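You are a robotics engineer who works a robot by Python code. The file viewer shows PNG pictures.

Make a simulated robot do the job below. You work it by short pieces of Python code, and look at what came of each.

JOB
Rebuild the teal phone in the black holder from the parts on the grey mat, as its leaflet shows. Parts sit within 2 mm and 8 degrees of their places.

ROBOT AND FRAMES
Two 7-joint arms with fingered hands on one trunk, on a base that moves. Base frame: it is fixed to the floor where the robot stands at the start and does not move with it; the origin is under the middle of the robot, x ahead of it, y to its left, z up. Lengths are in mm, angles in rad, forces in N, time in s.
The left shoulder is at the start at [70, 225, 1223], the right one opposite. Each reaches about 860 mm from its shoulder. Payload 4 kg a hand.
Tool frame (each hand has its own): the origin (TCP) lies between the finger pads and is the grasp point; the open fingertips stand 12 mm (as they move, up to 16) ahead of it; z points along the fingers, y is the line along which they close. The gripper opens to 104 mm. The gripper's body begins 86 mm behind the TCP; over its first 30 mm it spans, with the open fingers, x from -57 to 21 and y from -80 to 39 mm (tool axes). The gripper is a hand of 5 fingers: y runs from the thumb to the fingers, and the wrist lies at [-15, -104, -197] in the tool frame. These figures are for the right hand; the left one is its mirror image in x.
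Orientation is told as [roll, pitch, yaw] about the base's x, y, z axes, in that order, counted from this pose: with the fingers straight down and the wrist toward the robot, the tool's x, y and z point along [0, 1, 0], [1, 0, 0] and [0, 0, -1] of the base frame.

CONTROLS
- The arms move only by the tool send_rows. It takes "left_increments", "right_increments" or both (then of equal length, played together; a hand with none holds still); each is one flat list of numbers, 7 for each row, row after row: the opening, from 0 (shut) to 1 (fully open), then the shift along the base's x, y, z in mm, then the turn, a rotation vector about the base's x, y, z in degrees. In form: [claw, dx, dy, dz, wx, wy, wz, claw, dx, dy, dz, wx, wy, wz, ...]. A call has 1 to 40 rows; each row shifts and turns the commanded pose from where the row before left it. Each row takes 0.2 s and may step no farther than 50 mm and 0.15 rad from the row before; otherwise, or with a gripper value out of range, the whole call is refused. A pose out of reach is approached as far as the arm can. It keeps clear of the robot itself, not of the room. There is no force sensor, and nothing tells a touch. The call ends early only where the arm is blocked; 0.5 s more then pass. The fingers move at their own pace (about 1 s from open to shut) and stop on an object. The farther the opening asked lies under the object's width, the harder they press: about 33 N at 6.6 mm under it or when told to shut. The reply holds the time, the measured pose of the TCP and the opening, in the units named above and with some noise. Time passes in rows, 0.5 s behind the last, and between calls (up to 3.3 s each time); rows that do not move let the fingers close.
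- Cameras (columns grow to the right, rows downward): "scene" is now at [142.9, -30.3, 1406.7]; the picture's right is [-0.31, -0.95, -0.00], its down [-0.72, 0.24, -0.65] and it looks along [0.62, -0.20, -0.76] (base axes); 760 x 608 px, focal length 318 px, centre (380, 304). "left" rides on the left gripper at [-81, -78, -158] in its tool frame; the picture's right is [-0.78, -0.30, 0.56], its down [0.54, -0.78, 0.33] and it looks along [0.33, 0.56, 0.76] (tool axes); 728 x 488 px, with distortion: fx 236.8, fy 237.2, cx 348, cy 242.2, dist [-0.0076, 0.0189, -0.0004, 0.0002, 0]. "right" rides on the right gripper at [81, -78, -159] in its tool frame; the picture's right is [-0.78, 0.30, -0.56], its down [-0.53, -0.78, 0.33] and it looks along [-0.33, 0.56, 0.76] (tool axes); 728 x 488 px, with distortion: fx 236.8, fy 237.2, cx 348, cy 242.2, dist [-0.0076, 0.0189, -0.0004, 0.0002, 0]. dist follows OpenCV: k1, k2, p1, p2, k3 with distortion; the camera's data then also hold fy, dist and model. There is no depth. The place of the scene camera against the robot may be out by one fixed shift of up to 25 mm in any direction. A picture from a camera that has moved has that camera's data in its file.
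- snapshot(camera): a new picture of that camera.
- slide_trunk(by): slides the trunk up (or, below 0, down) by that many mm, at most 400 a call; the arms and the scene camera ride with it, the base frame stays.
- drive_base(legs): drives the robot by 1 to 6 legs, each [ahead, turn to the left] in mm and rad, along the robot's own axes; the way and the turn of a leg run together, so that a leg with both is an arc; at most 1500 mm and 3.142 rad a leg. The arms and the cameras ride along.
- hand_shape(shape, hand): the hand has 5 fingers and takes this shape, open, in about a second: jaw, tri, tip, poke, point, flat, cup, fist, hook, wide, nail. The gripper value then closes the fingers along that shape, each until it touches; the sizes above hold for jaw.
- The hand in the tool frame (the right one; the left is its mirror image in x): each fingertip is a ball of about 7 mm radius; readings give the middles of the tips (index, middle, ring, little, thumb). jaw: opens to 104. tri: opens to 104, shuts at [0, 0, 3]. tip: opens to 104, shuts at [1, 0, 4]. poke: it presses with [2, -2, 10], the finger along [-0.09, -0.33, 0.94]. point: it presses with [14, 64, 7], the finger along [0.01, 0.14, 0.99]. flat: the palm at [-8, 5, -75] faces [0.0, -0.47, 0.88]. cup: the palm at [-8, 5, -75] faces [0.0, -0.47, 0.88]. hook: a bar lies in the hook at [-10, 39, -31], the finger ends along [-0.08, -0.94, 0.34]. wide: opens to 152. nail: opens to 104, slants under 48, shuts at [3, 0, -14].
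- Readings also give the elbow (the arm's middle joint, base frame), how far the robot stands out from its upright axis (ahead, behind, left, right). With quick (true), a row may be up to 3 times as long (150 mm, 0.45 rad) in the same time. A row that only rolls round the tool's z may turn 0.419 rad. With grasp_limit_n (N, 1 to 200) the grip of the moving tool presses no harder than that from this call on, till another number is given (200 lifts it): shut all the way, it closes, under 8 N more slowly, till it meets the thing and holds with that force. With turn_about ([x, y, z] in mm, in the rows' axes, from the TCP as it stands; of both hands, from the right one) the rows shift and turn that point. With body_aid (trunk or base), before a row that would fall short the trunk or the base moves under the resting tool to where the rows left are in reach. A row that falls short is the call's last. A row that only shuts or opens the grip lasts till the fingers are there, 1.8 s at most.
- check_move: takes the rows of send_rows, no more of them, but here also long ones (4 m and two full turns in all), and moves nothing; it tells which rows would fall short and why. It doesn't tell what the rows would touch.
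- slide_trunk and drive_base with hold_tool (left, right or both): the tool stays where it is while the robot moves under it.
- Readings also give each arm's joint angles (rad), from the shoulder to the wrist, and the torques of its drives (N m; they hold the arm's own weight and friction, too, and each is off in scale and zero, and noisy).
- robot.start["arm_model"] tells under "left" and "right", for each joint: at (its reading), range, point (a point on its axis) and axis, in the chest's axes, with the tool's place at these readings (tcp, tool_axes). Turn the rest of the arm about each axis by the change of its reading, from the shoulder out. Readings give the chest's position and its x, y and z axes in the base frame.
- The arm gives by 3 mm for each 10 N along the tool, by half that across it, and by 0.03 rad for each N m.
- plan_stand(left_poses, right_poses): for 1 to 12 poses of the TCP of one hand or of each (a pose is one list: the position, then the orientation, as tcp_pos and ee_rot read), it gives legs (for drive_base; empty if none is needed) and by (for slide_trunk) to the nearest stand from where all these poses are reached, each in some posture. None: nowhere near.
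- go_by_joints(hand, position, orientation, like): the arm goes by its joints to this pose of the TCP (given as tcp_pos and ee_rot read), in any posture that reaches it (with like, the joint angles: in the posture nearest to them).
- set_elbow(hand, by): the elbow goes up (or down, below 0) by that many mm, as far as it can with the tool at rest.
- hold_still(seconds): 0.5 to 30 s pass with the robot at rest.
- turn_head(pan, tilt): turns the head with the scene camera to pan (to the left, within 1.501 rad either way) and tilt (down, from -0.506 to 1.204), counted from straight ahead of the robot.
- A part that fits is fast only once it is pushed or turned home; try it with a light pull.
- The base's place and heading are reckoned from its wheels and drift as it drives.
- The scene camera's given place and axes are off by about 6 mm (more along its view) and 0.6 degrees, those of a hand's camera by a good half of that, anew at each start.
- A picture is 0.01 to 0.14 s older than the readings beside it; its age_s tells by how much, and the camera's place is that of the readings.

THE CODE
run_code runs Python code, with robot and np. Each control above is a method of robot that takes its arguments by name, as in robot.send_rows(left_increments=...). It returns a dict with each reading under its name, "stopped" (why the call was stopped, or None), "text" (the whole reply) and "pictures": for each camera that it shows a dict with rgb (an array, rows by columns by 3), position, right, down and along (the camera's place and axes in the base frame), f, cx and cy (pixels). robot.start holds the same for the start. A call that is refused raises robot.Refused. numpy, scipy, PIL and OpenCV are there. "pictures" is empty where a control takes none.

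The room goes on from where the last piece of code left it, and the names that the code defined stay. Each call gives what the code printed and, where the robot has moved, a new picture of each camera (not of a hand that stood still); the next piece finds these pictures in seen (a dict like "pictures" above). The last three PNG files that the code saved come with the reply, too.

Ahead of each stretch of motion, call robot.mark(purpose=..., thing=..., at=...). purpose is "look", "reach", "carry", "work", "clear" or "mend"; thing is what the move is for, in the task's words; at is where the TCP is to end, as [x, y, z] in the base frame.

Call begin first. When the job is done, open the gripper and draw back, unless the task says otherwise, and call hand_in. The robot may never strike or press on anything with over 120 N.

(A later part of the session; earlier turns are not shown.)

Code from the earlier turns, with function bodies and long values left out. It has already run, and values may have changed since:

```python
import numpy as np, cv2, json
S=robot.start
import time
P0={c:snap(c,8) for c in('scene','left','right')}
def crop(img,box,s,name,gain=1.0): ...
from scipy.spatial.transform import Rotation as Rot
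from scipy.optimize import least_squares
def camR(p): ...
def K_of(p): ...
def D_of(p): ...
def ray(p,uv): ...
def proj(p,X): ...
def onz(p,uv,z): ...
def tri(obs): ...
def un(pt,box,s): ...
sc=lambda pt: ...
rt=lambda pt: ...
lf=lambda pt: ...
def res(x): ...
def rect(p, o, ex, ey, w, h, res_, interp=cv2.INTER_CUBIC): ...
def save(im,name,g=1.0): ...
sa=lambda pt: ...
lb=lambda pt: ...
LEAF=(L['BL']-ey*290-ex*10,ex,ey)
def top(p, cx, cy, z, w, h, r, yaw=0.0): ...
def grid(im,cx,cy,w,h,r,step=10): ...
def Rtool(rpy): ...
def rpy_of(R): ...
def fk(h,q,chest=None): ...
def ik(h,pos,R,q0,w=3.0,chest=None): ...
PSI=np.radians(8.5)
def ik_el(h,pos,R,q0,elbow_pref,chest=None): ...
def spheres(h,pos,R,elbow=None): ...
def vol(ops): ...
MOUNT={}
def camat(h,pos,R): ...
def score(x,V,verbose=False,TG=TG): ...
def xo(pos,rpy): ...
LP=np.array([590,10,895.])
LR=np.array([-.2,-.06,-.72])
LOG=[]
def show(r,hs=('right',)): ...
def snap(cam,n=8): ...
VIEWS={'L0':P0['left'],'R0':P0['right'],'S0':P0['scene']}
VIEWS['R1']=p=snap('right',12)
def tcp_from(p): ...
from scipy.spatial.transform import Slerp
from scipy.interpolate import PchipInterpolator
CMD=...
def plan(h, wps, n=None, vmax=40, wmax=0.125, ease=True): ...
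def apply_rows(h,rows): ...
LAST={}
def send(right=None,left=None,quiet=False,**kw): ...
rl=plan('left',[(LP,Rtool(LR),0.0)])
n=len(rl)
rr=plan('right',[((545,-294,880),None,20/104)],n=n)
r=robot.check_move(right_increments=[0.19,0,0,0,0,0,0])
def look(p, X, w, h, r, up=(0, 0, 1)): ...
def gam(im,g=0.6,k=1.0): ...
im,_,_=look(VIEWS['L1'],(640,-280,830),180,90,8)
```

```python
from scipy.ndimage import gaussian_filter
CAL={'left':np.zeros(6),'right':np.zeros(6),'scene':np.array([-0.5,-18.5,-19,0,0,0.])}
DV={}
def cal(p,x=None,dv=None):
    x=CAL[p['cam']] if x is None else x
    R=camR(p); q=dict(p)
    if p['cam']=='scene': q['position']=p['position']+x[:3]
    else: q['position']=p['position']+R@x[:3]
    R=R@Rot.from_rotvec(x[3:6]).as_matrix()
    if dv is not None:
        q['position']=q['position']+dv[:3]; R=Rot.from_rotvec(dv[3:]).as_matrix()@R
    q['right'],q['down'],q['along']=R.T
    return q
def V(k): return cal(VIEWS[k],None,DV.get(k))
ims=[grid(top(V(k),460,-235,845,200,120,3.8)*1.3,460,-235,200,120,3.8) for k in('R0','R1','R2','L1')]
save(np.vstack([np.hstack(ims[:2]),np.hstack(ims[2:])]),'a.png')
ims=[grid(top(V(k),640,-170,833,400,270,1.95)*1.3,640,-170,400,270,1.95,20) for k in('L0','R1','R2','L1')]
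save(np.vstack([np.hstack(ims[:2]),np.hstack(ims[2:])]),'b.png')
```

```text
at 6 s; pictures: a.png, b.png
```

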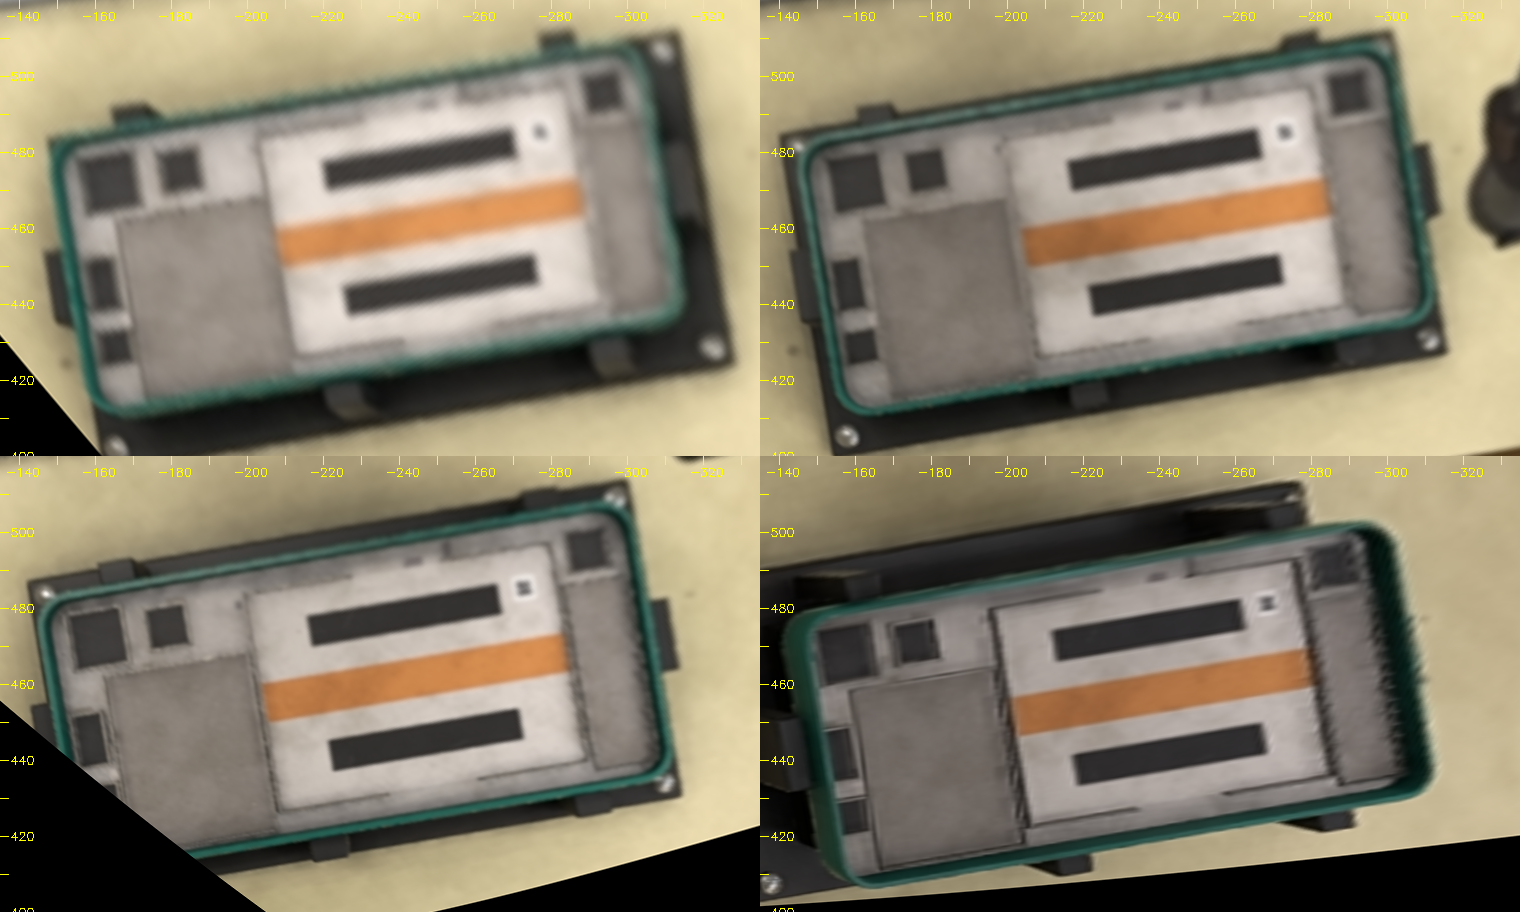

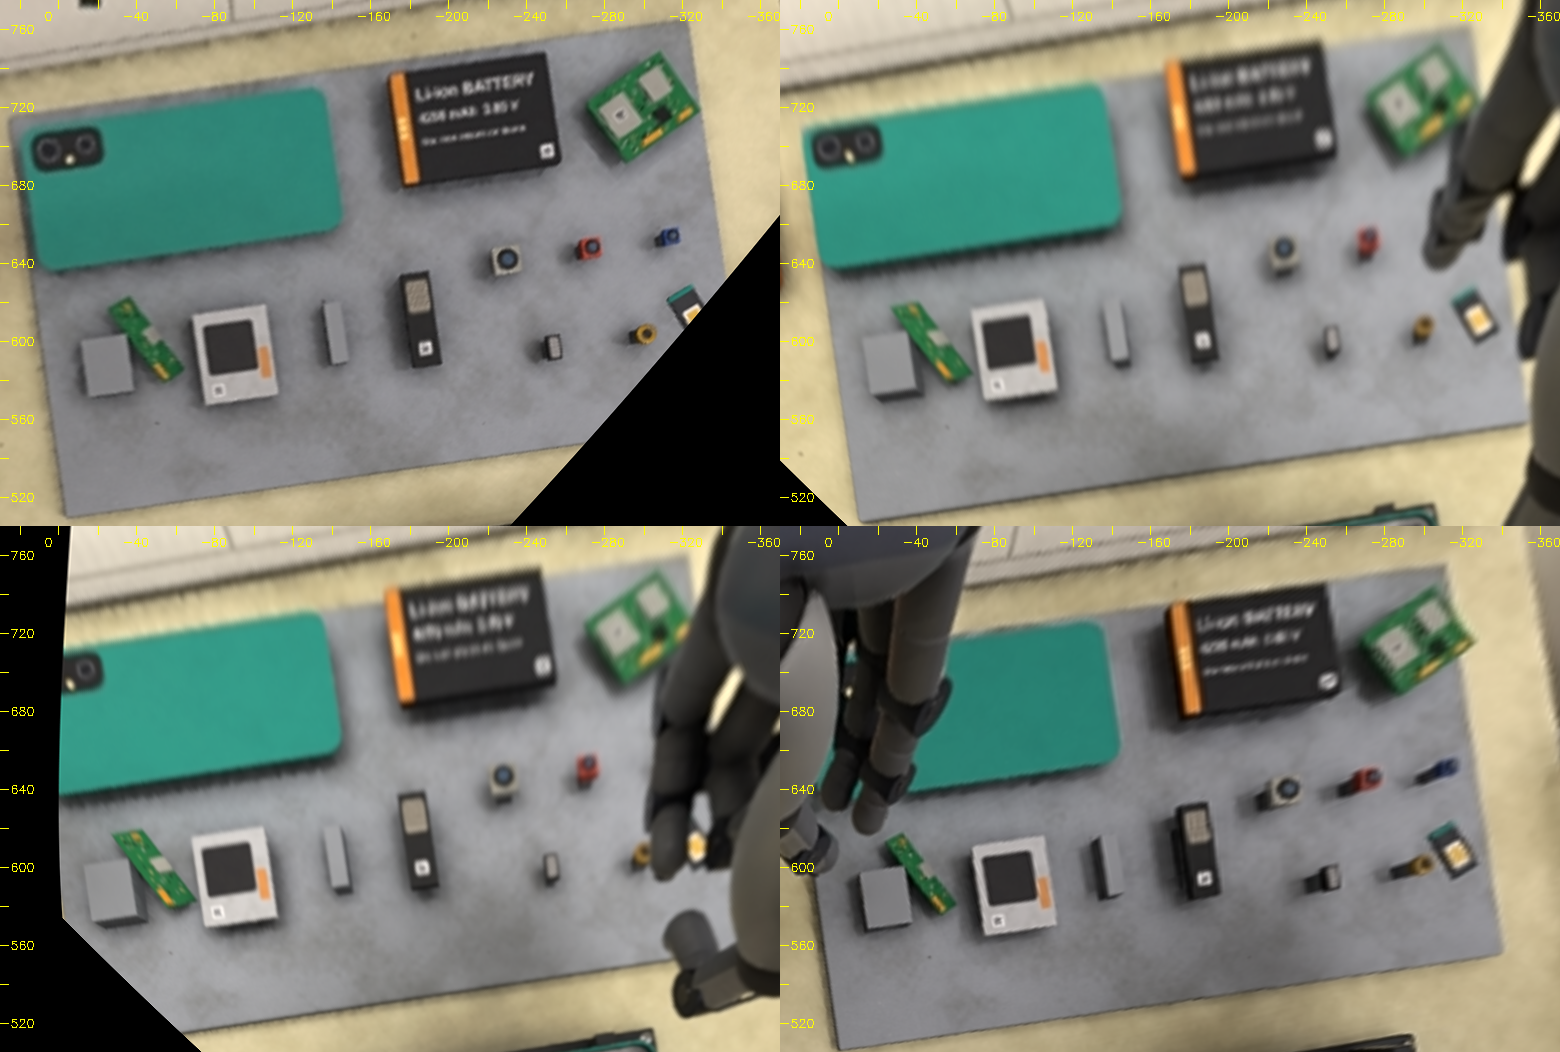

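```python
FEAT={}
def addf(name,ref,X,hs,n=(0,0,1.)):
    X=np.array(X,float); uv=proj(cal(VIEWS[ref],np.zeros(6) if VIEWS[ref]['cam']!='scene' else None),X)[0]
    FEAT[name]=dict(ref=ref,X=X,hs=hs,n=np.array(n,float),obs={ref:uv},q={ref:1.0},static=True)
for nm,xy,hs in [('pQR',(485.3,-272.9),5),('s1L',(474.2,-217.1),7),('s1R',(482.4,-266.3),6.5),('s2L',(441.3,-222.4),7),('s2R',(449.5,-272.1),7)]: addf(nm,'R2',(*xy,845),hs)
for nm,xy,hs in [('spkQR',(596.5,-188.5),5.5),('spkG',(623.2,-184.4),10),('shQR',(575,-81.8),5),('shB',(597.6,-89),15),('shO',(589.9,-105.4),8),('batQR',(698,-250.5),6),('batT',(722,-213),16),('batC',(709.4,-178),7),('main1',(716,-288),11),('main2',(732,-306),10),('isl',(698.6,-4.9),16),('sub',(601.7,-48),9),('matNL',(510.4,-4.4),10),('matFR',(761,-323),9),('dirt1',(557.6,-50.5),4),('silver',(641.8,-230.3),5.5),('earG',(597,-254),5)]: addf(nm,'L0',(*xy,833),hs)
for nm,xy,hs in [('matNR',(557,-340),10),('simG',(606.8,-317.7),8)]: addf(nm,'L1',(*xy,833),hs)
o,ex,ey=LEAF; nL=np.cross(ex,ey)
for nm,px,hs in [('l6',(1212,588),14),('l5',(654,533),14),('l2',(670,197),14),('lisl8',(738,968),18),('lisl9',(1290,1072),20),('lFROM',(1290,950),18),('lsim',(328,1060),14),('lsimI',(570,885),14),('lisl6',(1350,695),16),('lbat',(1030,780),14),('lgold',(922,210),14),('lsh',(762,672),16),('lmb',(590,535),14)]:
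    addf(nm,'L0',o+ex*px[0]/4+ey*px[1]/4,hs,nL)
def basis(n):
    n=np.array(n,float); 
    if abs(n[2])>.99: return np.array([0,-1.,0]),np.array([-1.,0,0])
    a=np.cross(n,[0,0,1.]); a/=np.linalg.norm(a); return a,np.cross(n,a)
def onplane(p,uv,X,n):
    d=ray(p,uv)[0]; return p['position']+d*((X-p['position'])@n)/(d@n)
def match(f,k,search=8,r=4,pk=None):
    pr=V(f['ref']); p=V(k) if pk is None else pk; a,b=basis(f['n']); hs=f['hs']
    X=onplane(pr,f['obs'][f['ref']],f['X'],f['n'])
    cs=np.array([X+a*i*hs+b*j*hs for i in(-1,1) for j in(-1,1)]); uv=proj(p,cs); H,W=p['rgb'].shape[:2]
    if ((cs-p['position'])@p['along']).min()<30 or uv.min()<2 or uv[:,0].max()>W-3 or uv[:,1].max()>H-3: return None
    def cov(p):
        J=np.stack([proj(p,X+a)[0]-proj(p,X)[0],proj(p,X+b)[0]-proj(p,X)[0]],1); Ji=np.linalg.inv(J)
        return Ji@Ji.T*{'left':.65,'right':1.0,'scene':.55}[p['cam']]**2
    def blur(im,C):
        C=C*r*r+np.eye(2)*.3; m=int(3*np.sqrt(np.linalg.eigvalsh(C).max()))+1; g=np.mgrid[-m:m+1,-m:m+1][::-1]
        k_=np.exp(-.5*np.einsum('ijk,il,ljk->jk',g,np.linalg.inv(C),g)); return cv2.filter2D(im,-1,(k_/k_.sum()).astype(np.float32))
    m=hs+search+4
    A=blur(rect(pr,X-(a+b)*m,a,b,2*m,2*m,r),cov(p)); B=blur(rect(p,X-(a+b)*m,a,b,2*m,2*m,r),cov(pr))
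    i0=int(round((search+4)*r)); i1=4*r
    T=A[i0:-i0,i0:-i0]; B=B[i1:-i1,i1:-i1]
    M=cv2.matchTemplate(B,T,cv2.TM_CCOEFF_NORMED); j,i=np.unravel_index(M.argmax(),M.shape)
    if min(i,j)<1 or i>M.shape[1]-2 or j>M.shape[0]-2: return None
    g=np.array([M[j,i+1]-M[j,i-1],M[j+1,i]-M[j-1,i]])/2
    Hh=np.array([[M[j,i+1]+M[j,i-1]-2*M[j,i],0],[0,M[j+1,i]+M[j-1,i]-2*M[j,i]]]); Hh[0,1]=Hh[1,0]=(M[j+1,i+1]+M[j-1,i-1]-M[j+1,i-1]-M[j-1,i+1])/4
    try: d=-np.linalg.solve(Hh,g)
    except Exception: return None
    if np.abs(d).max()>1.5: return None
    sh=(np.array([i,j])+d-(i0-i1))/r
    return proj(p,X+a*sh[0]+b*sh[1])[0],float(M.max()),sh
def match_all(keys,search,thr=.93,names=None):
    for nm,f in FEAT.items():
        if names is not None and nm not in names: continue
        if not f['static'] and names is None: continue
        for k in keys:
            if k==f['ref']: continue
            m=match(f,k,search)
            if m is not None and m[1]>thr: f['obs'][k]=m[0]; f['q'][k]=m[1]
            else: f['obs'].pop(k,None)
from scipy.sparse import lil_matrix
def BA(sp=0.25,sr=0.0007,verbose=True,extra=None):
    F=[n for n,f in FEAT.items() if len(f['obs'])>=2]; Ks=sorted({k for n in F for k in FEAT[n]['obs']}); cams=['left','right','scene']
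    byv={k:[(i,FEAT[n]['obs'][k]) for i,n in enumerate(F) if k in FEAT[n]['obs']] for k in Ks}
    x0=np.concatenate([CAL[c] for c in cams]+[DV.get(k,np.zeros(6)) for k in Ks]+[FEAT[n]['X'] for n in F]); o1=18; o2=18+6*len(Ks)
    def f(x,raw=False):
        out=[]; X=x[o2:].reshape(-1,3); RAW={}
        for j,k in enumerate(Ks):
            c=cams.index(VIEWS[k]['cam']); p=cal(VIEWS[k],x[6*c:6*c+6],x[o1+6*j:o1+6*j+6])
            e=proj(p,X[[i for i,_ in byv[k]]])-np.array([u for _,u in byv[k]]); RAW[k]=e
            e=e/0.15; s=np.sqrt(1+(e**2).sum(1,keepdims=True)/4); out.append((e/np.sqrt(s)).ravel())
        if raw: return RAW
        out.append(x[:12]/np.array([3,3,3,.006,.006,.006]*2)); out.append(x[12:18]/np.array([20,20,20,.01,.01,.01]))
        out.append((x[o1:o2].reshape(-1,6)/np.array([sp]*3+[sr]*3)).ravel())
        if extra: out.append(extra(x,F,X))
        return np.concatenate(out)
    sc=np.r_[np.tile([1,1,1,.003,.003,.003],3+len(Ks)),np.ones(3*len(F))]
    s=least_squares(f,x0,x_scale=sc,max_nfev=25); x=s.x
    for i,c in enumerate(cams): CAL[c]=x[6*i:6*i+6]
    for j,k in enumerate(Ks): DV[k]=x[o1+6*j:o1+6*j+6]
    for i,n in enumerate(F): FEAT[n]['X']=x[o2+3*i:o2+3*i+3]
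    if verbose:
        C=np.linalg.inv(s.jac.T@s.jac); sd=np.sqrt(np.diag(C)); RAW=f(x,True)
        for i,c in enumerate(cams): print(c,CAL[c][:3].round(2),(CAL[c][3:]*1e3).round(1),'+-',sd[6*i:6*i+3].round(2),(sd[6*i+3:6*i+6]*1e3).round(1))
        for k in Ks: print(k,len(byv[k]),'rms',np.sqrt((RAW[k]**2).mean()).round(2),'dv',DV[k][:3].round(2),(DV[k][3:]*1e3).round(1),[(F[i],e.round(1).tolist()) for (i,_),e in zip(byv[k],RAW[k]) if np.abs(e).max()>.55])
KS=['L0','R0','S0','R1','R2','L1']
match_all(KS,12,.9); BA(verbose=False)
A=np.array([f['X'] for n,f in FEAT.items() if n[0]=='l' and len(f['obs'])>2]); nL=np.linalg.svd(A-A.mean(0))[2][2]; print(nL)
for n,f in FEAT.items():
    if n[0]=='l': f['n']=nL
match_all(KS,4,.94); BA(verbose=False); match_all(KS,3,.95); BA()
for n,f in FEAT.items(): print(n,f['X'].round(2),list(f['obs']))
```

```text
[-0.85378179 -0.14904882  0.49883975]
left [-1.    0.91 -2.12] [-1.9 -3.  -3.8] +- [1.34 1.3  1.39] [1.5 1.9 2.1]
right [ 0.7   4.38 -1.71] [ 2.9 -6.9  1.2] +- [1.53 1.24 1.36] [2.  1.2 1.8]
scene [ -3.48  -7.21 -12.18] [ -3.4  12.1 -14.4] +- [1.22 1.55 2.45] [2.  2.5 2. ]
L0 30 rms 0.05 dv [-0.06 -0.05 -0.23] [0.1 0.5 0. ] []
L1 32 rms 0.06 dv [0.1  0.05 0.23] [-0.4 -0.3  0.2] []
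R0 23 rms 0.08 dv [-0.14 -0.03  0.09] [0.5 0.  0.2] []
R1 27 rms 0.06 dv [-0.08 -0.12 -0.05] [-0.3  0.2  0.4] []
R2 22 rms 0.12 dv [ 0.19  0.15 -0.04] [-0.1 -0.2 -0.6] [('matFR', [0.4, 0.6])]
S0 29 rms 0.06 dv [-0. -0. -0.] [-0.1  0.   0. ] []
pQR [ 482.1  -275.22  841.05] ['R2', 'S0', 'R1']
s1L [ 470.69 -218.32  840.77] ['R2', 'R0', 'S0', 'R1', 'L1']
s1R [ 479.16 -268.57  840.7 ] ['R2', 'R0', 'S0', 'R1', 'L1']
s2L [ 437.05 -223.81  840.84] ['R2', 'R0', 'S0', 'R1', 'L1']
s2R [ 445.56 -274.53  840.82] ['R2', 'R0', 'S0', 'R1', 'L1']
spkQR [ 596.15 -187.8   832.78] ['L0', 'R0', 'S0', 'R1', 'R2', 'L1']
spkG [ 623.03 -183.68  832.31] ['L0', 'S0', 'L1']
shQR [574.1  -80.73 831.75] ['L0', 'R2', 'L1']
shB [596.83 -87.93 831.79] ['L0', 'R0', 'S0', 'R1', 'R2', 'L1']
shO [ 589.14 -104.45  832.2 ] ['L0', 'R0', 'S0', 'R1', 'R2', 'L1']
batQR [ 697.57 -248.86  834.55] ['L0', 'R0', 'S0', 'R1', 'R2', 'L1']
batT [ 721.47 -211.3   834.46] ['L0', 'R0', 'S0', 'R1', 'R2', 'L1']
batC [ 708.65 -176.19  834.48] ['L0', 'R1', 'R2', 'L1']
main1 [ 716.87 -287.38  832.43] ['L0', 'R0', 'S0', 'R1', 'R2', 'L1']
main2 [ 733.06 -305.41  832.39] ['L0', 'R0', 'S0', 'R1', 'R2', 'L1']
isl [698.61  -2.29 830.48] ['L0', 'R0', 'S0', 'R1']
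sub [601.84 -46.03 825.26] ['L0', 'R0', 'S0', 'R1', 'R2']
matNL [ 5.0768e+02 -6.1000e-01  8.1783e+02] ['L0', 'L1']
matFR [ 768.94 -329.69  820.45] ['L0', 'R0', 'S0', 'R1', 'R2', 'L1']
dirt1 [557.04 -48.8  822.09] ['L0', 'R0', 'S0', 'R1', 'L1']
silver [ 641.57 -229.28  833.77] ['L0', 'R0', 'R1', 'R2', 'L1']
earG [ 597.03 -253.73  832.56] ['L0', 'L1']
matNR [ 557. -340.  833.] ['L1']
simG [ 614.09 -332.83  823.46] ['L1', 'R1', 'R0']
l6 [ 871.11 -210.75  972.  ] ['L0', 'R0', 'S0', 'R1', 'L1']
l5 [849.1  -78.58 973.05] ['L0', 'S0', 'L1']
l2 [ 891.86  -71.55 1047.55] ['L0', 'S0', 'L1']
lisl8 [ 802.07 -111.95  883.15] ['L0', 'R0', 'S0', 'R1', 'R2', 'L1']
lisl9 [ 819.79 -238.8   875.87] ['L0', 'R0', 'S0', 'R1', 'R2', 'L1']
lFROM [ 833.27 -236.07  900.1 ] ['L0', 'R0', 'S0', 'R1', 'R2', 'L1']
lsim [768.34 -16.21 853.19] ['L0', 'S0', 'R1']
lsimI [802.44 -69.5  896.24] ['L0', 'S0', 'R1', 'L1']
lisl6 [ 865.48 -243.85  952.51] ['L0', 'R0', 'S0', 'R1', 'R2', 'L1']
lbat [ 839.45 -174.27  928.67] ['L0', 'R0', 'S0', 'R1', 'R2', 'L1']
lgold [ 902.85 -133.72 1048.12] ['L0', 'L1']
lsh [ 838.11 -108.91  945.47] ['L0', 'S0', 'L1']
lmb [845.47 -62.95 971.43] ['L0', 'S0', 'L1']
at 6 s; pictures: none, as the robot has not moved
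```

```python
def u8(im): return np.ascontiguousarray(np.clip(im,0,255).astype(np.uint8))
def poly(im,uv,col=(255,0,0),closed=True,t=1):
    cv2.polylines(im,[np.round(np.array(uv)*16).astype(np.int32)],closed,col,t,cv2.LINE_AA,4)
def ballpts(p,C,rad):
    d=C-p['position']; d/=np.linalg.norm(d); a=np.cross(d,[0,0,1.]); a/=np.linalg.norm(a); b=np.cross(d,a); t=np.linspace(0,2*np.pi,40)
    return C+rad*(np.cos(t)[:,None]*a+np.sin(t)[:,None]*b)
def tool(k):
    p=VIEWS[k]; t,R=tcp_from(p); dv=DV.get(k)
    if dv is not None:
        Q=Rot.from_rotvec(dv[3:]).as_matrix(); t=p['position']+dv[:3]+Q@(t-p['position']); R=Q@R
    return t,R
def fingerview(kr,kl,tips,w=70,h=50,r=11,extra=()):
    t,R=tool(kr); T=[t+R@np.array(x) for x in tips]; c=np.mean(T,0); out=[]
    for k in(kr,kl):
        p=V(k); im,to,_=look(p,c,w,h,r); im=u8(gam(im,.6,1.4))
        for C in T: poly(im,to(ballpts(p,C,7)))
        for E in extra: poly(im,to(t+np.array(E)@R.T),(0,255,0))
        out.append(im)
    return np.hstack(out)
a=fingerview('R2','L1',[[3,11.8,-15.5],[2,-16.7,-16.3]])
t,R=tool('R1'); p=V('R1'); out=[]
for x in([-0.3,58.1,1.9],[-0.2,-60.2,2.1]):
    C=t+R@np.array(x); im,to,_=look(p,C,35,35,11); im=u8(gam(im,.6,1.4)); poly(im,to(ballpts(p,C,7))); out.append(im)
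t,R=tool('L0'); p=V('L0')
for x in([-6.2,57.8,3.9],[0.4,-59.9,2.3]):
    C=t+R@np.array(x); im,to,_=look(p,C,35,35,11); im=u8(gam(im,.6,1.4)); poly(im,to(ballpts(p,C,7))); out.append(im)
save(np.vstack([a,np.hstack(out)]),'a.png')
```

```text
at 6 s; pictures: a.png
```

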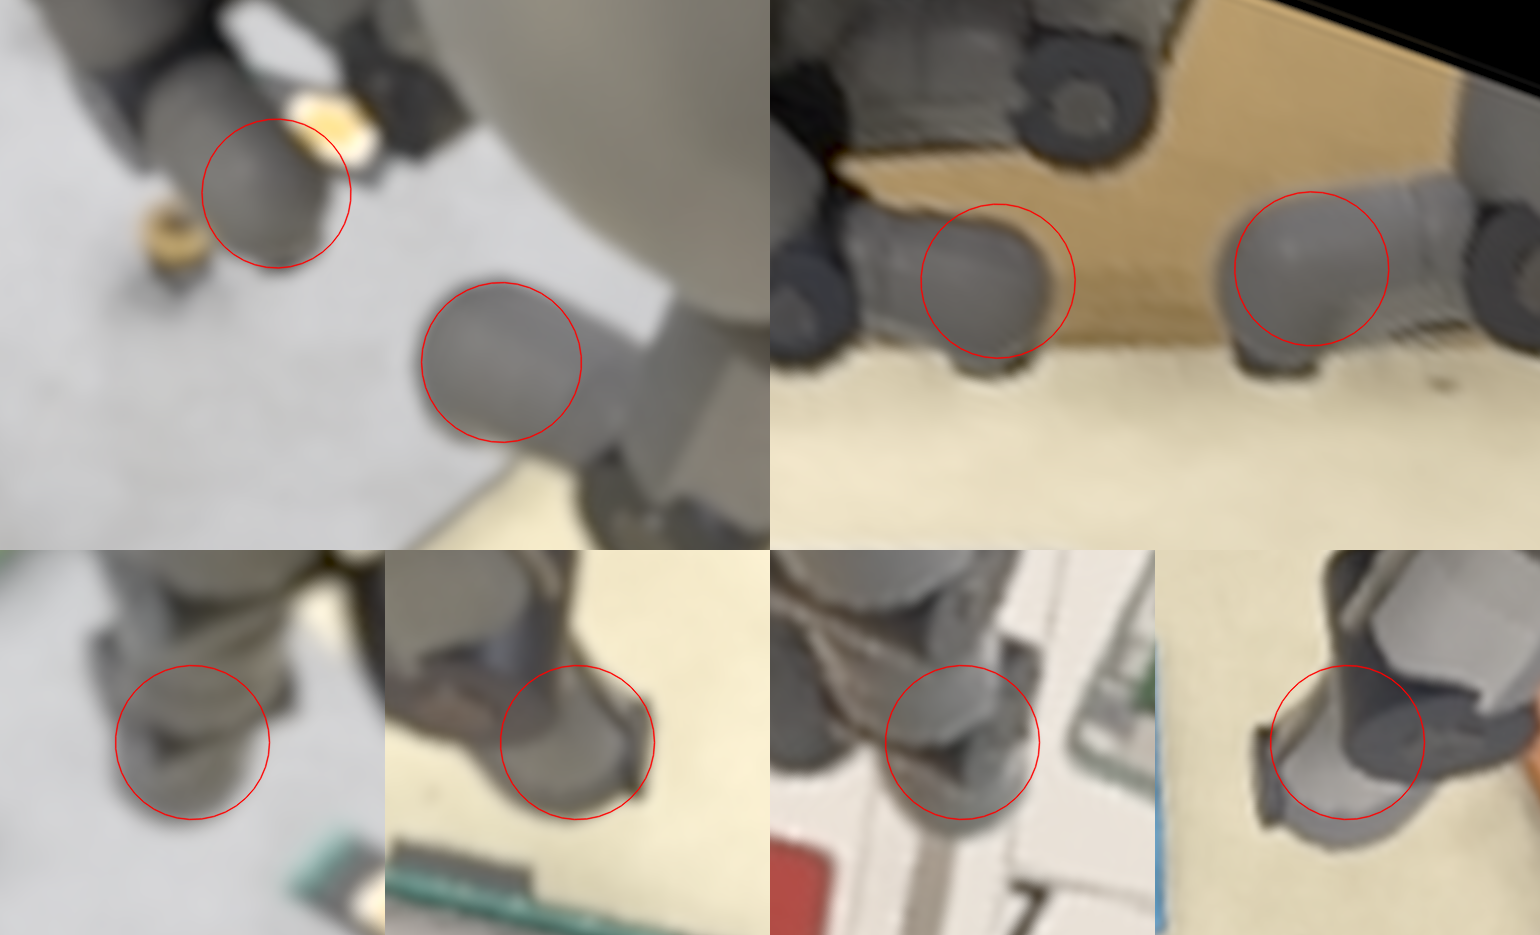

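```python
def phone_frame():
    global PSI,PO,PU,PV,ZF
    a,b,c,d=[FEAT[n]['X'] for n in('s1L','s1R','s2L','s2R')]
    u=(b-a)+(d-c); PSI=np.arctan2(u[0],-u[1]); PU=np.array([np.sin(PSI),-np.cos(PSI),0]); PV=np.array([np.cos(PSI),np.sin(PSI),0])
    PO=(a+b+c+d)/4; ZF=PO[2]
phone_frame(); print(np.degrees(PSI),PO)
def W(u,v,h=0): return PO+PU*u+PV*v+np.array([0,0,h])
def UVH(X): X=np.array(X)-PO; return np.array([X@PU,X@PV,X[...,2]]).T
def ptop(p,u0,u1,v0,v1,h,r,g=.8,k=1.3,step=5,lines=()):
    im=u8(gam(rect(p,W(u0,v1,h),PU,-PV,u1-u0,v1-v0,r,cv2.INTER_LANCZOS4),g,k))
    for u in np.arange(np.ceil(u0),u1):
        x=int(round((u-u0)*r-.5)); L=10 if u%step==0 else 4
        if r>=6 or L==10: cv2.line(im,(x,0),(x,L),(255,255,0),1)
        if u%(step*(1 if r>=8 else 2))==0: cv2.putText(im,str(int(u)),(x-12,24),0,.42,(255,255,0),1)
    for v in np.arange(np.ceil(v0),v1):
        y=int(round((v1-v)*r-.5)); L=10 if v%step==0 else 4
        if r>=6 or L==10: cv2.line(im,(0,y),(L,y),(255,255,0),1)
        if v%(step*(1 if r>=8 else 2))==0: cv2.putText(im,str(int(v)),(12,y+4),0,.42,(255,255,0),1)
    for Q,col in lines:
        Q=np.array(Q,float); d=Q-p['position']; Q=p['position']+d*((ZF+h-p['position'][2])/d[:,2])[:,None]; q=UVH(Q)
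        poly(im,np.c_[(q[:,0]-u0)*r-.5,(v1-q[:,1])*r-.5],col)
    return im
save(np.vstack([ptop(V(k),-102,72,-42,44,0,8.5) for k in('R2','L1')]),'a.png')
save(np.hstack([ptop(V(k),-100,-50,-42,44,0,15) for k in('R1','L1')]),'b.png')
save(np.hstack([ptop(V(k),25,70,-42,44,0,15) for k in('R2','R1')]),'c.png')
```

```text
9.549652595614571 [ 458.11629092 -246.30555199  840.78059845]
at 6 s; pictures: a.png, b.png, c.png
```

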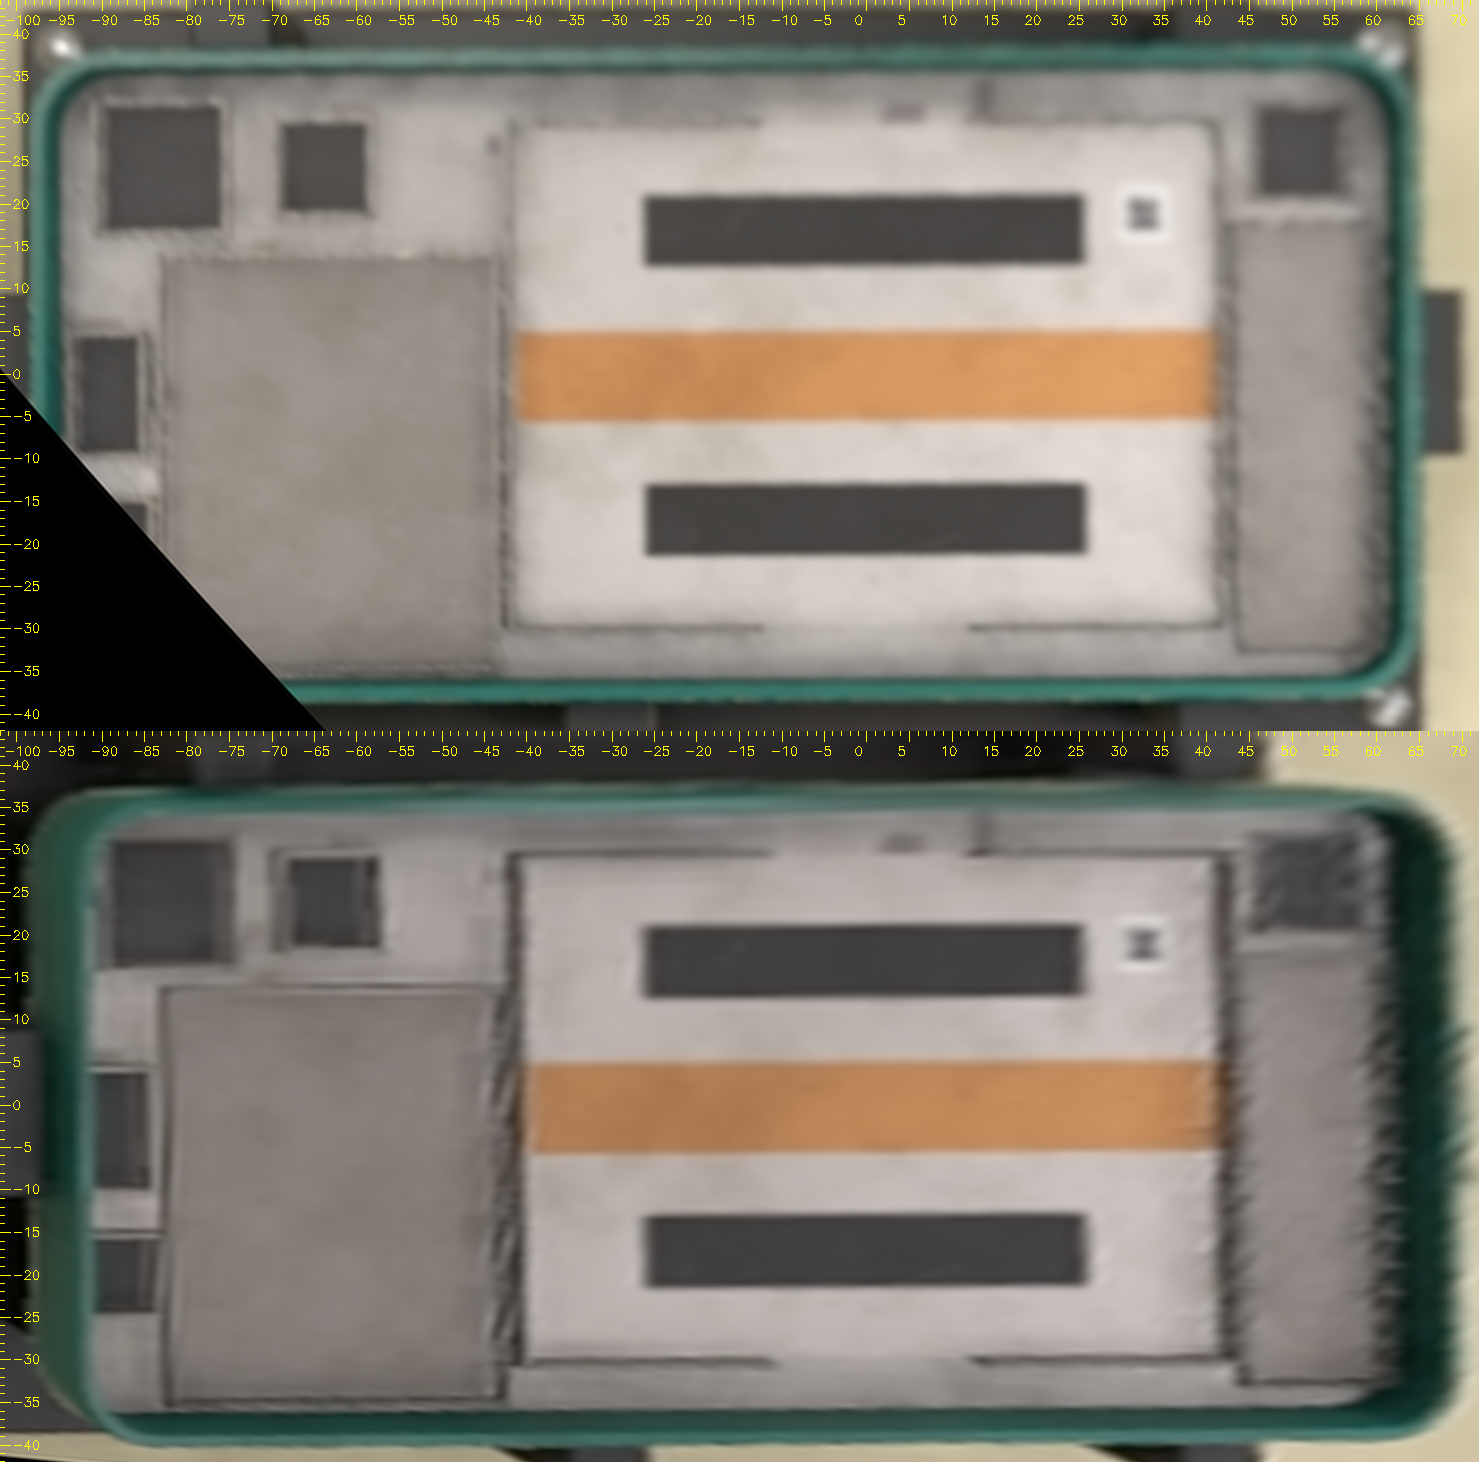

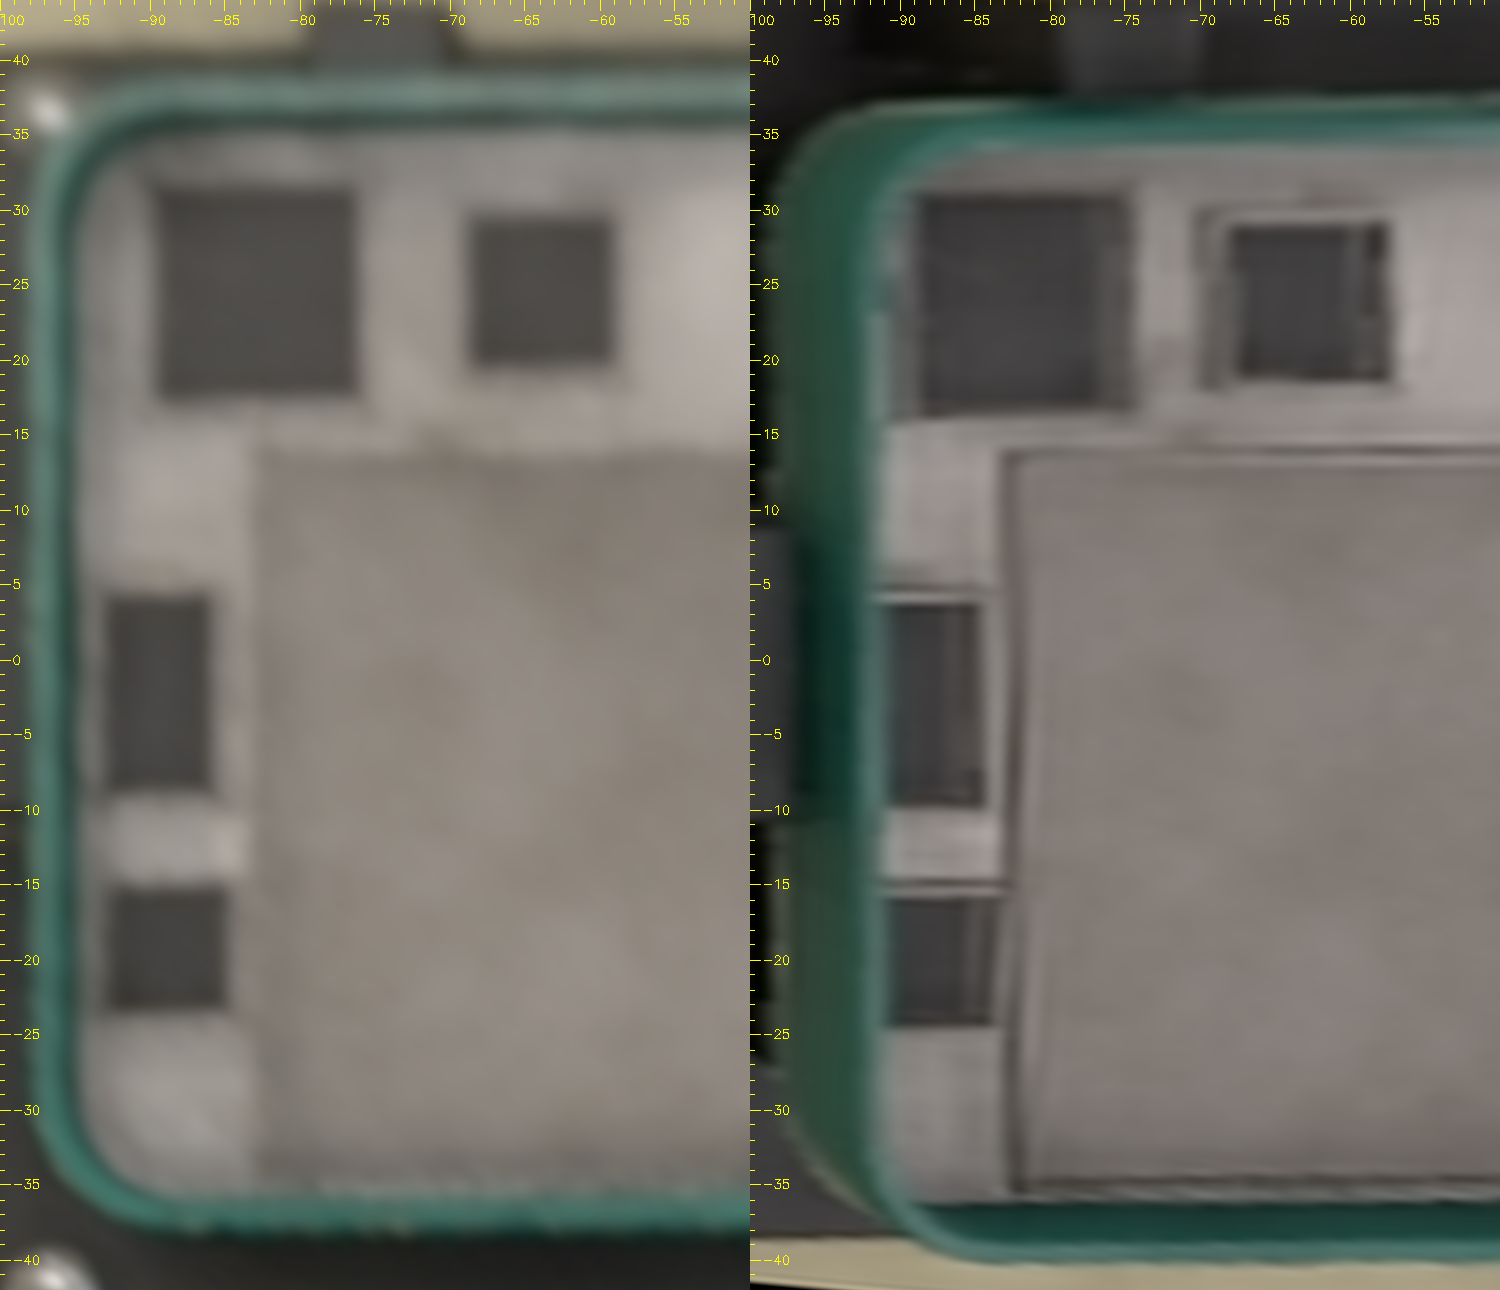

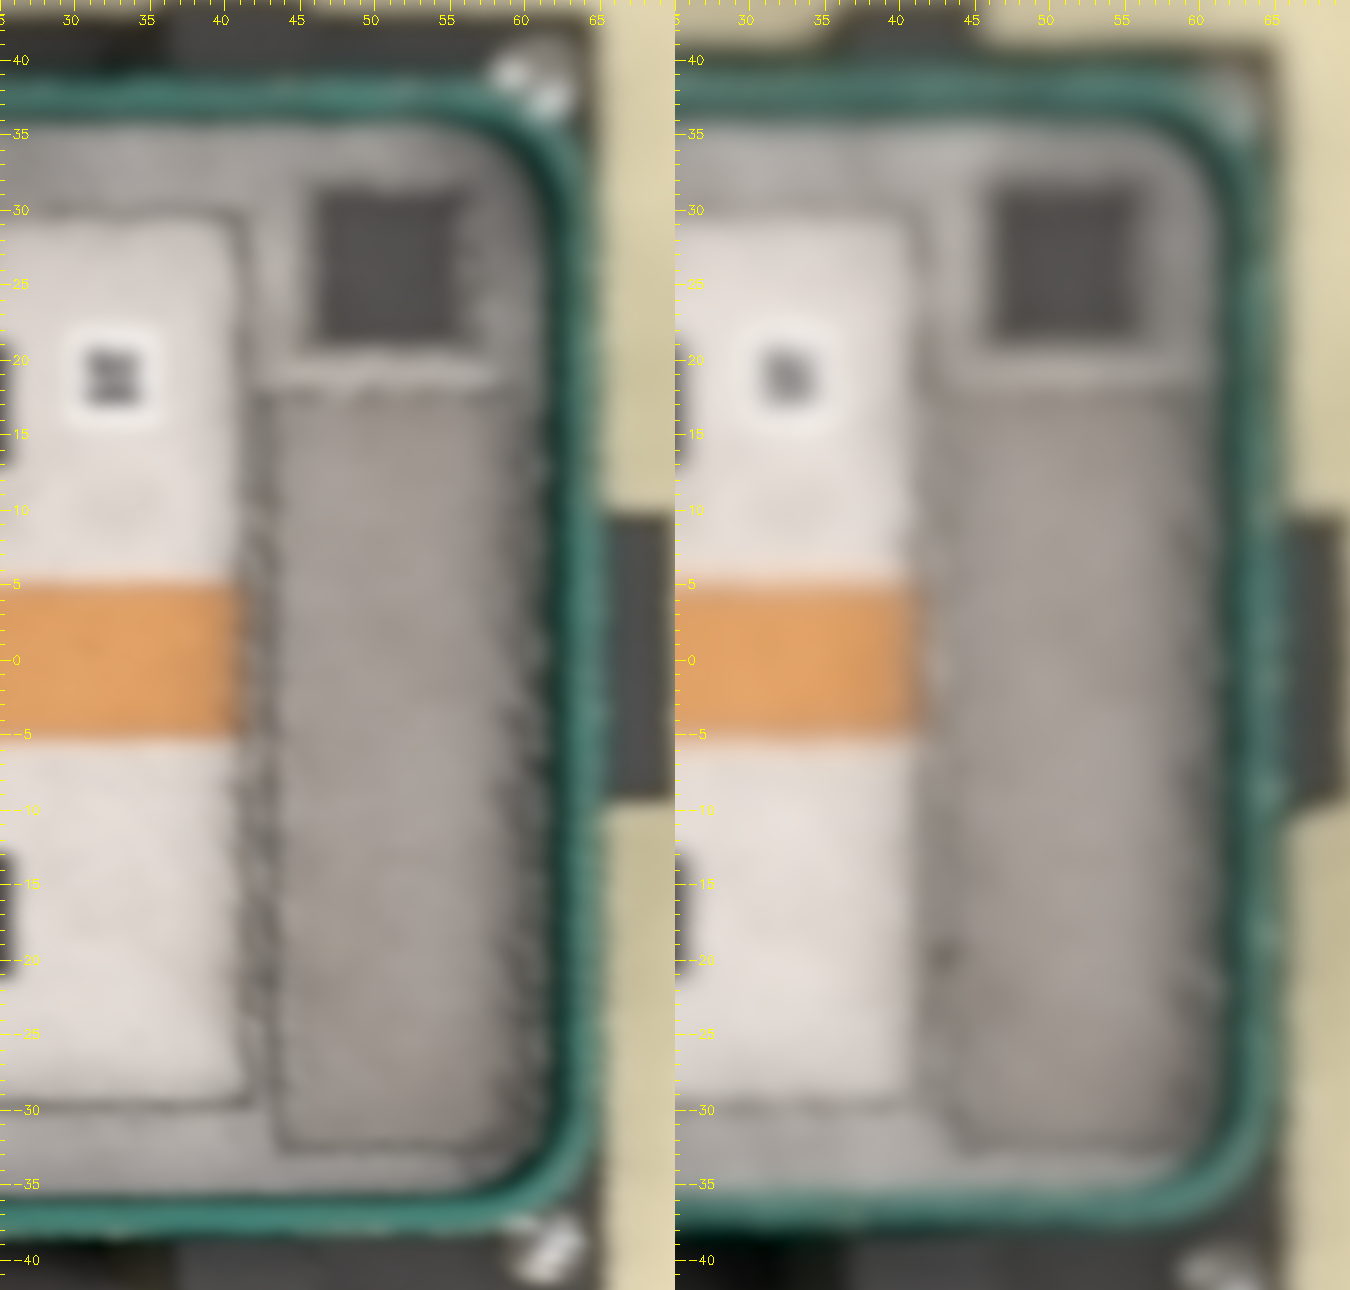

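```python
SIG={'left':0.6,'right':1.0,'scene':0.5}
def prism(c,yaw,a,b,z0,z1,round_=False,tilt=None):
    # outline in the part frame: a along its u (right), b along its v (ahead)
    if round_: t=np.linspace(0,2*np.pi,24,endpoint=False); o=np.c_[np.cos(t)*a/2,np.sin(t)*b/2]
    else: o=np.array([[-1,-1],[1,-1],[1,1],[-1,1]])*[a/2,b/2]
    U=np.array([np.sin(yaw),-np.cos(yaw),0]); Vv=np.array([np.cos(yaw),np.sin(yaw),0])
    B=np.array([c[0],c[1],0])+o[:,:1]*U+o[:,1:]*Vv
    return B+[0,0,z0],B+[0,0,z1],round_
def faces(pr,cam):
    lo,hi,rd=pr; out=[]; n=len(lo); c=(lo.mean(0)+hi.mean(0))/2
    if rd: out.append(('hull',np.vstack([lo,hi])))
    else:
        for i in range(n):
            j=(i+1)%n; q=np.array([lo[i],lo[j],hi[j],hi[i]]); m=q.mean(0)
            out.append(('poly',q) if (m-c)@(cam-m)>0 else None)
    out.append(('poly',hi)); return out
def cover_mask(uv,gx,gy,hull=False,ss=3):
    if hull: uv=uv[cv2.convexHull(uv.astype(np.float32),returnPoints=False)[:,0]]
    e=np.roll(uv,-1,0)-uv; A=(uv[:,0]*np.roll(uv[:,1],-1)-uv[:,1]*np.roll(uv[:,0],-1)).sum(); L=np.linalg.norm(e,axis=1)+1e-9
    nx,ny=-e[:,1]/L*np.sign(A),e[:,0]/L*np.sign(A)
    d=(gx[...,None]-uv[:,0])*nx+(gy[...,None]-uv[:,1])*ny
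    m=np.clip(d*ss+.5,0,1)
    if len(uv)==4: return np.clip(m[...,0]+m[...,2]-1,0,1)*np.clip(m[...,1]+m[...,3]-1,0,1)
    return m.min(-1)
def render_res(p,prs,box,wmask=None,ss=3,ret=False):
    x0,y0,x1,y1=box; gx,gy=np.meshgrid(x0-.5+(np.arange((x1-x0)*ss)+.5)/ss,y0-.5+(np.arange((y1-y0)*ss)+.5)/ss)
    Fs=[f for pr in prs for f in (faces(pr,p['position']) if len(pr)==3 else [('poly',pr[0])])]
    left=np.ones(gx.shape); Ms=[]
    for f in Fs[::-1]:
        if f is None: continue
        m=np.minimum(cover_mask(proj(p,f[1]),gx,gy,f[0]=='hull',ss),1)
        m=np.minimum(m,left) if f[0]=='poly' and False else m*left
        left=left-m; Ms.append(m)
    a=(gx-gx.mean())/(x1-x0); b=(gy-gy.mean())/(y1-y0)
    Ms+=[left,left*a,left*b,left*a*a,left*b*b,left*a*b]
    B=np.stack([gaussian_filter(m,SIG[p['cam']]*ss,mode='nearest')[ss//2::ss,ss//2::ss].ravel() for m in Ms],1)
    I=p['rgb'][y0:y1,x0:x1].reshape(-1,3); w=np.ones(len(I)) if wmask is None else wmask.ravel()
    Bw=B*w[:,None]; Iw=I*w[:,None]; mean=np.average(I,0,w+1e-9)
    pri=np.zeros((B.shape[1],3)); pri[:len(Ms)-5]=mean*.6
    C=np.linalg.solve(Bw.T@Bw+np.eye(B.shape[1])*.01,Bw.T@Iw+.01*pri)
    if ret: return (B@C).reshape(y1-y0,x1-x0,3)
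    return (Bw@C-Iw).ravel()
def bbox(p,prs,m=3):
    uv=proj(p,np.vstack([np.vstack(pr[:2]) if len(pr)==3 else pr[0] for pr in prs])); H,W_=p['rgb'].shape[:2]
    return max(int(uv[:,0].min())-m,0),max(int(uv[:,1].min())-m,0),min(int(uv[:,0].max())+m+2,W_),min(int(uv[:,1].max())+m+2,H)
def fitmodel(model,x0,sd,keys,m=3,masks=None,scale=None):
    ps=[V(k) if isinstance(k,str) else k for k in keys]; x0=np.array(x0,float); sd=np.array(sd,float); boxes=[bbox(p,model(x0),m) for p in ps]
    wm=[None if masks is None else masks(p,b) for p,b in zip(ps,boxes)]
    def f(d):
        x=x0+d*sd
        return np.concatenate([render_res(p,model(x),b,w)/4 for p,b,w in zip(ps,boxes,wm)]+[d*2])
    def jac(d):
        f0=f(d); st=np.minimum(.05,.04/sd) if scale is None else scale
        return np.stack([(f(d+np.eye(len(d))[i]*st[i])-f0)/st[i] for i in range(len(d))],1)
    s=least_squares(f,np.zeros(len(x0)),jac,loss='soft_l1',f_scale=2,max_nfev=25)
    return x0+s.x*sd,np.sqrt((s.fun**2).mean())*4
def wire(p,prs,w=24,h=24,r=14,c=None,g=.7,k=1.3,draw=True):
    c=np.vstack([pr[1] if len(pr)==3 else pr[0] for pr in prs]).mean(0) if c is None else c
    im,to,_=look(p,c,w,h,r); im=u8(gam(im,g,k))
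    if draw:
        for pr in prs:
            if len(pr)==3:
                poly(im,to(pr[1]),(255,0,255)); 
                for f in faces(pr,p['position'])[:-1]:
                    if f is None: continue
                    q=to(f[1])
                    if f[0]=='hull': q=q[cv2.convexHull(q.astype(np.float32),returnPoints=False)[:,0]]
                    poly(im,q,(255,0,255))
            else: poly(im,to(pr[0]),(0,255,255))
    return im
ZM=822.0
def m_motor(x): # cx cy zb zt dia riser inner
    return [prism(x[:2],PSI,x[5],x[5],x[7],x[2]),prism(x[:2],0,x[4],x[4],x[2],x[3],True),(prism(x[:2],0,x[6],x[6],x[3],x[3],True)[1],)]
def m_cam(x): # cx cy zb zt side riser lens zm yaw lensh inner
    return [prism(x[:2],x[8],x[5],x[5],x[7],x[2]),prism(x[:2],x[8],x[4],x[4],x[2],x[3]),prism(x[:2],0,x[6],x[6],x[3],x[3]+x[9],True),(prism(x[:2],0,x[10],x[10],0,x[3]+x[9],True)[1],)]
def m_ear(x): # cx cy zb zt a b ra rb zm yaw ga gb
    return [prism(x[:2],x[9],x[6],x[7],x[8],x[2]),prism(x[:2],x[9],x[4],x[5],x[2],x[3]),(prism(x[:2],x[9],x[10],x[11],0,x[3])[1],)]
PART={}; rows=[]
t0=time.time()
for nm,mod,x0,sd,ks in [
 ('motor',m_motor,[603.5,-301,830,833,9.5,5.5,4.5,822],[2,2,1,1,1,1,1,1],['L0','L1','R0','R1']),
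 ('ear',m_ear,[597,-253.7,830,832.6,7,13,4.3,8,822,PSI,4.5,10],[2,2,1,1,1,1,1,1,1,.1,1,1],['L0','L1','R1','R2']),
 ('blue',m_cam,[653.5,-314,830,833,7.7,4.7,5.5,822,PSI,.8,2.8],[2,2,1,1,1,1,1,1,.1,.5,1],['L0','L1','R0']),
 ('red',m_cam,[647.8,-273,830,833,10,6,7,822,PSI,.8,3.5],[2,2,1,1,1,1,1,1,.1,.5,1],['L0','L1','R1','R2']),
 ('silver',m_cam,[641.6,-229.3,830,833,14,8.5,10,822,PSI,.8,5],[2,2,1,1,1,1,1,1,.1,.5,1],['L0','L1','R1','R2'])]:
    x,e=fitmodel(mod,x0,sd,ks); PART[nm]=x; print(nm,x.round(2),round(e,1),round(time.time()-t0))
    rows.append(np.hstack([wire(V(k),mod(x),26,24,11) for k in ['L0','L1','R0','R1','R2']]))
save(np.vstack(rows),'a.png')
```

```text
motor [ 603.81 -301.12  831.55  833.58   10.02    6.67    5.2   821.92] 8.3 6
ear [ 5.9675e+02 -2.5402e+02  8.2931e+02  8.3286e+02  6.1600e+00  1.2390e+01
  1.0020e+01  8.0700e+00  8.2130e+02  1.4000e-01  4.9800e+00  1.0660e+01] 5.2 19
blue [ 6.5419e+02 -3.1380e+02  8.3127e+02  8.3305e+02  7.6900e+00  5.5900e+00
  5.4200e+00  8.2215e+02  2.1000e-01  1.5100e+00  3.8500e+00] 5.3 25
red [ 6.4809e+02 -2.7248e+02  8.3021e+02  8.3311e+02  9.5600e+00  7.2100e+00
  7.5800e+00  8.2157e+02  1.6000e-01  1.0200e+00  4.6100e+00] 5.8 32
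silver [ 6.4169e+02 -2.2917e+02  8.3014e+02  8.3330e+02  1.4540e+01  9.7700e+00
  1.0740e+01  8.2160e+02  1.6000e-01  8.8000e-01  6.4100e+00] 6.5 42
at 6 s; pictures: a.png
```

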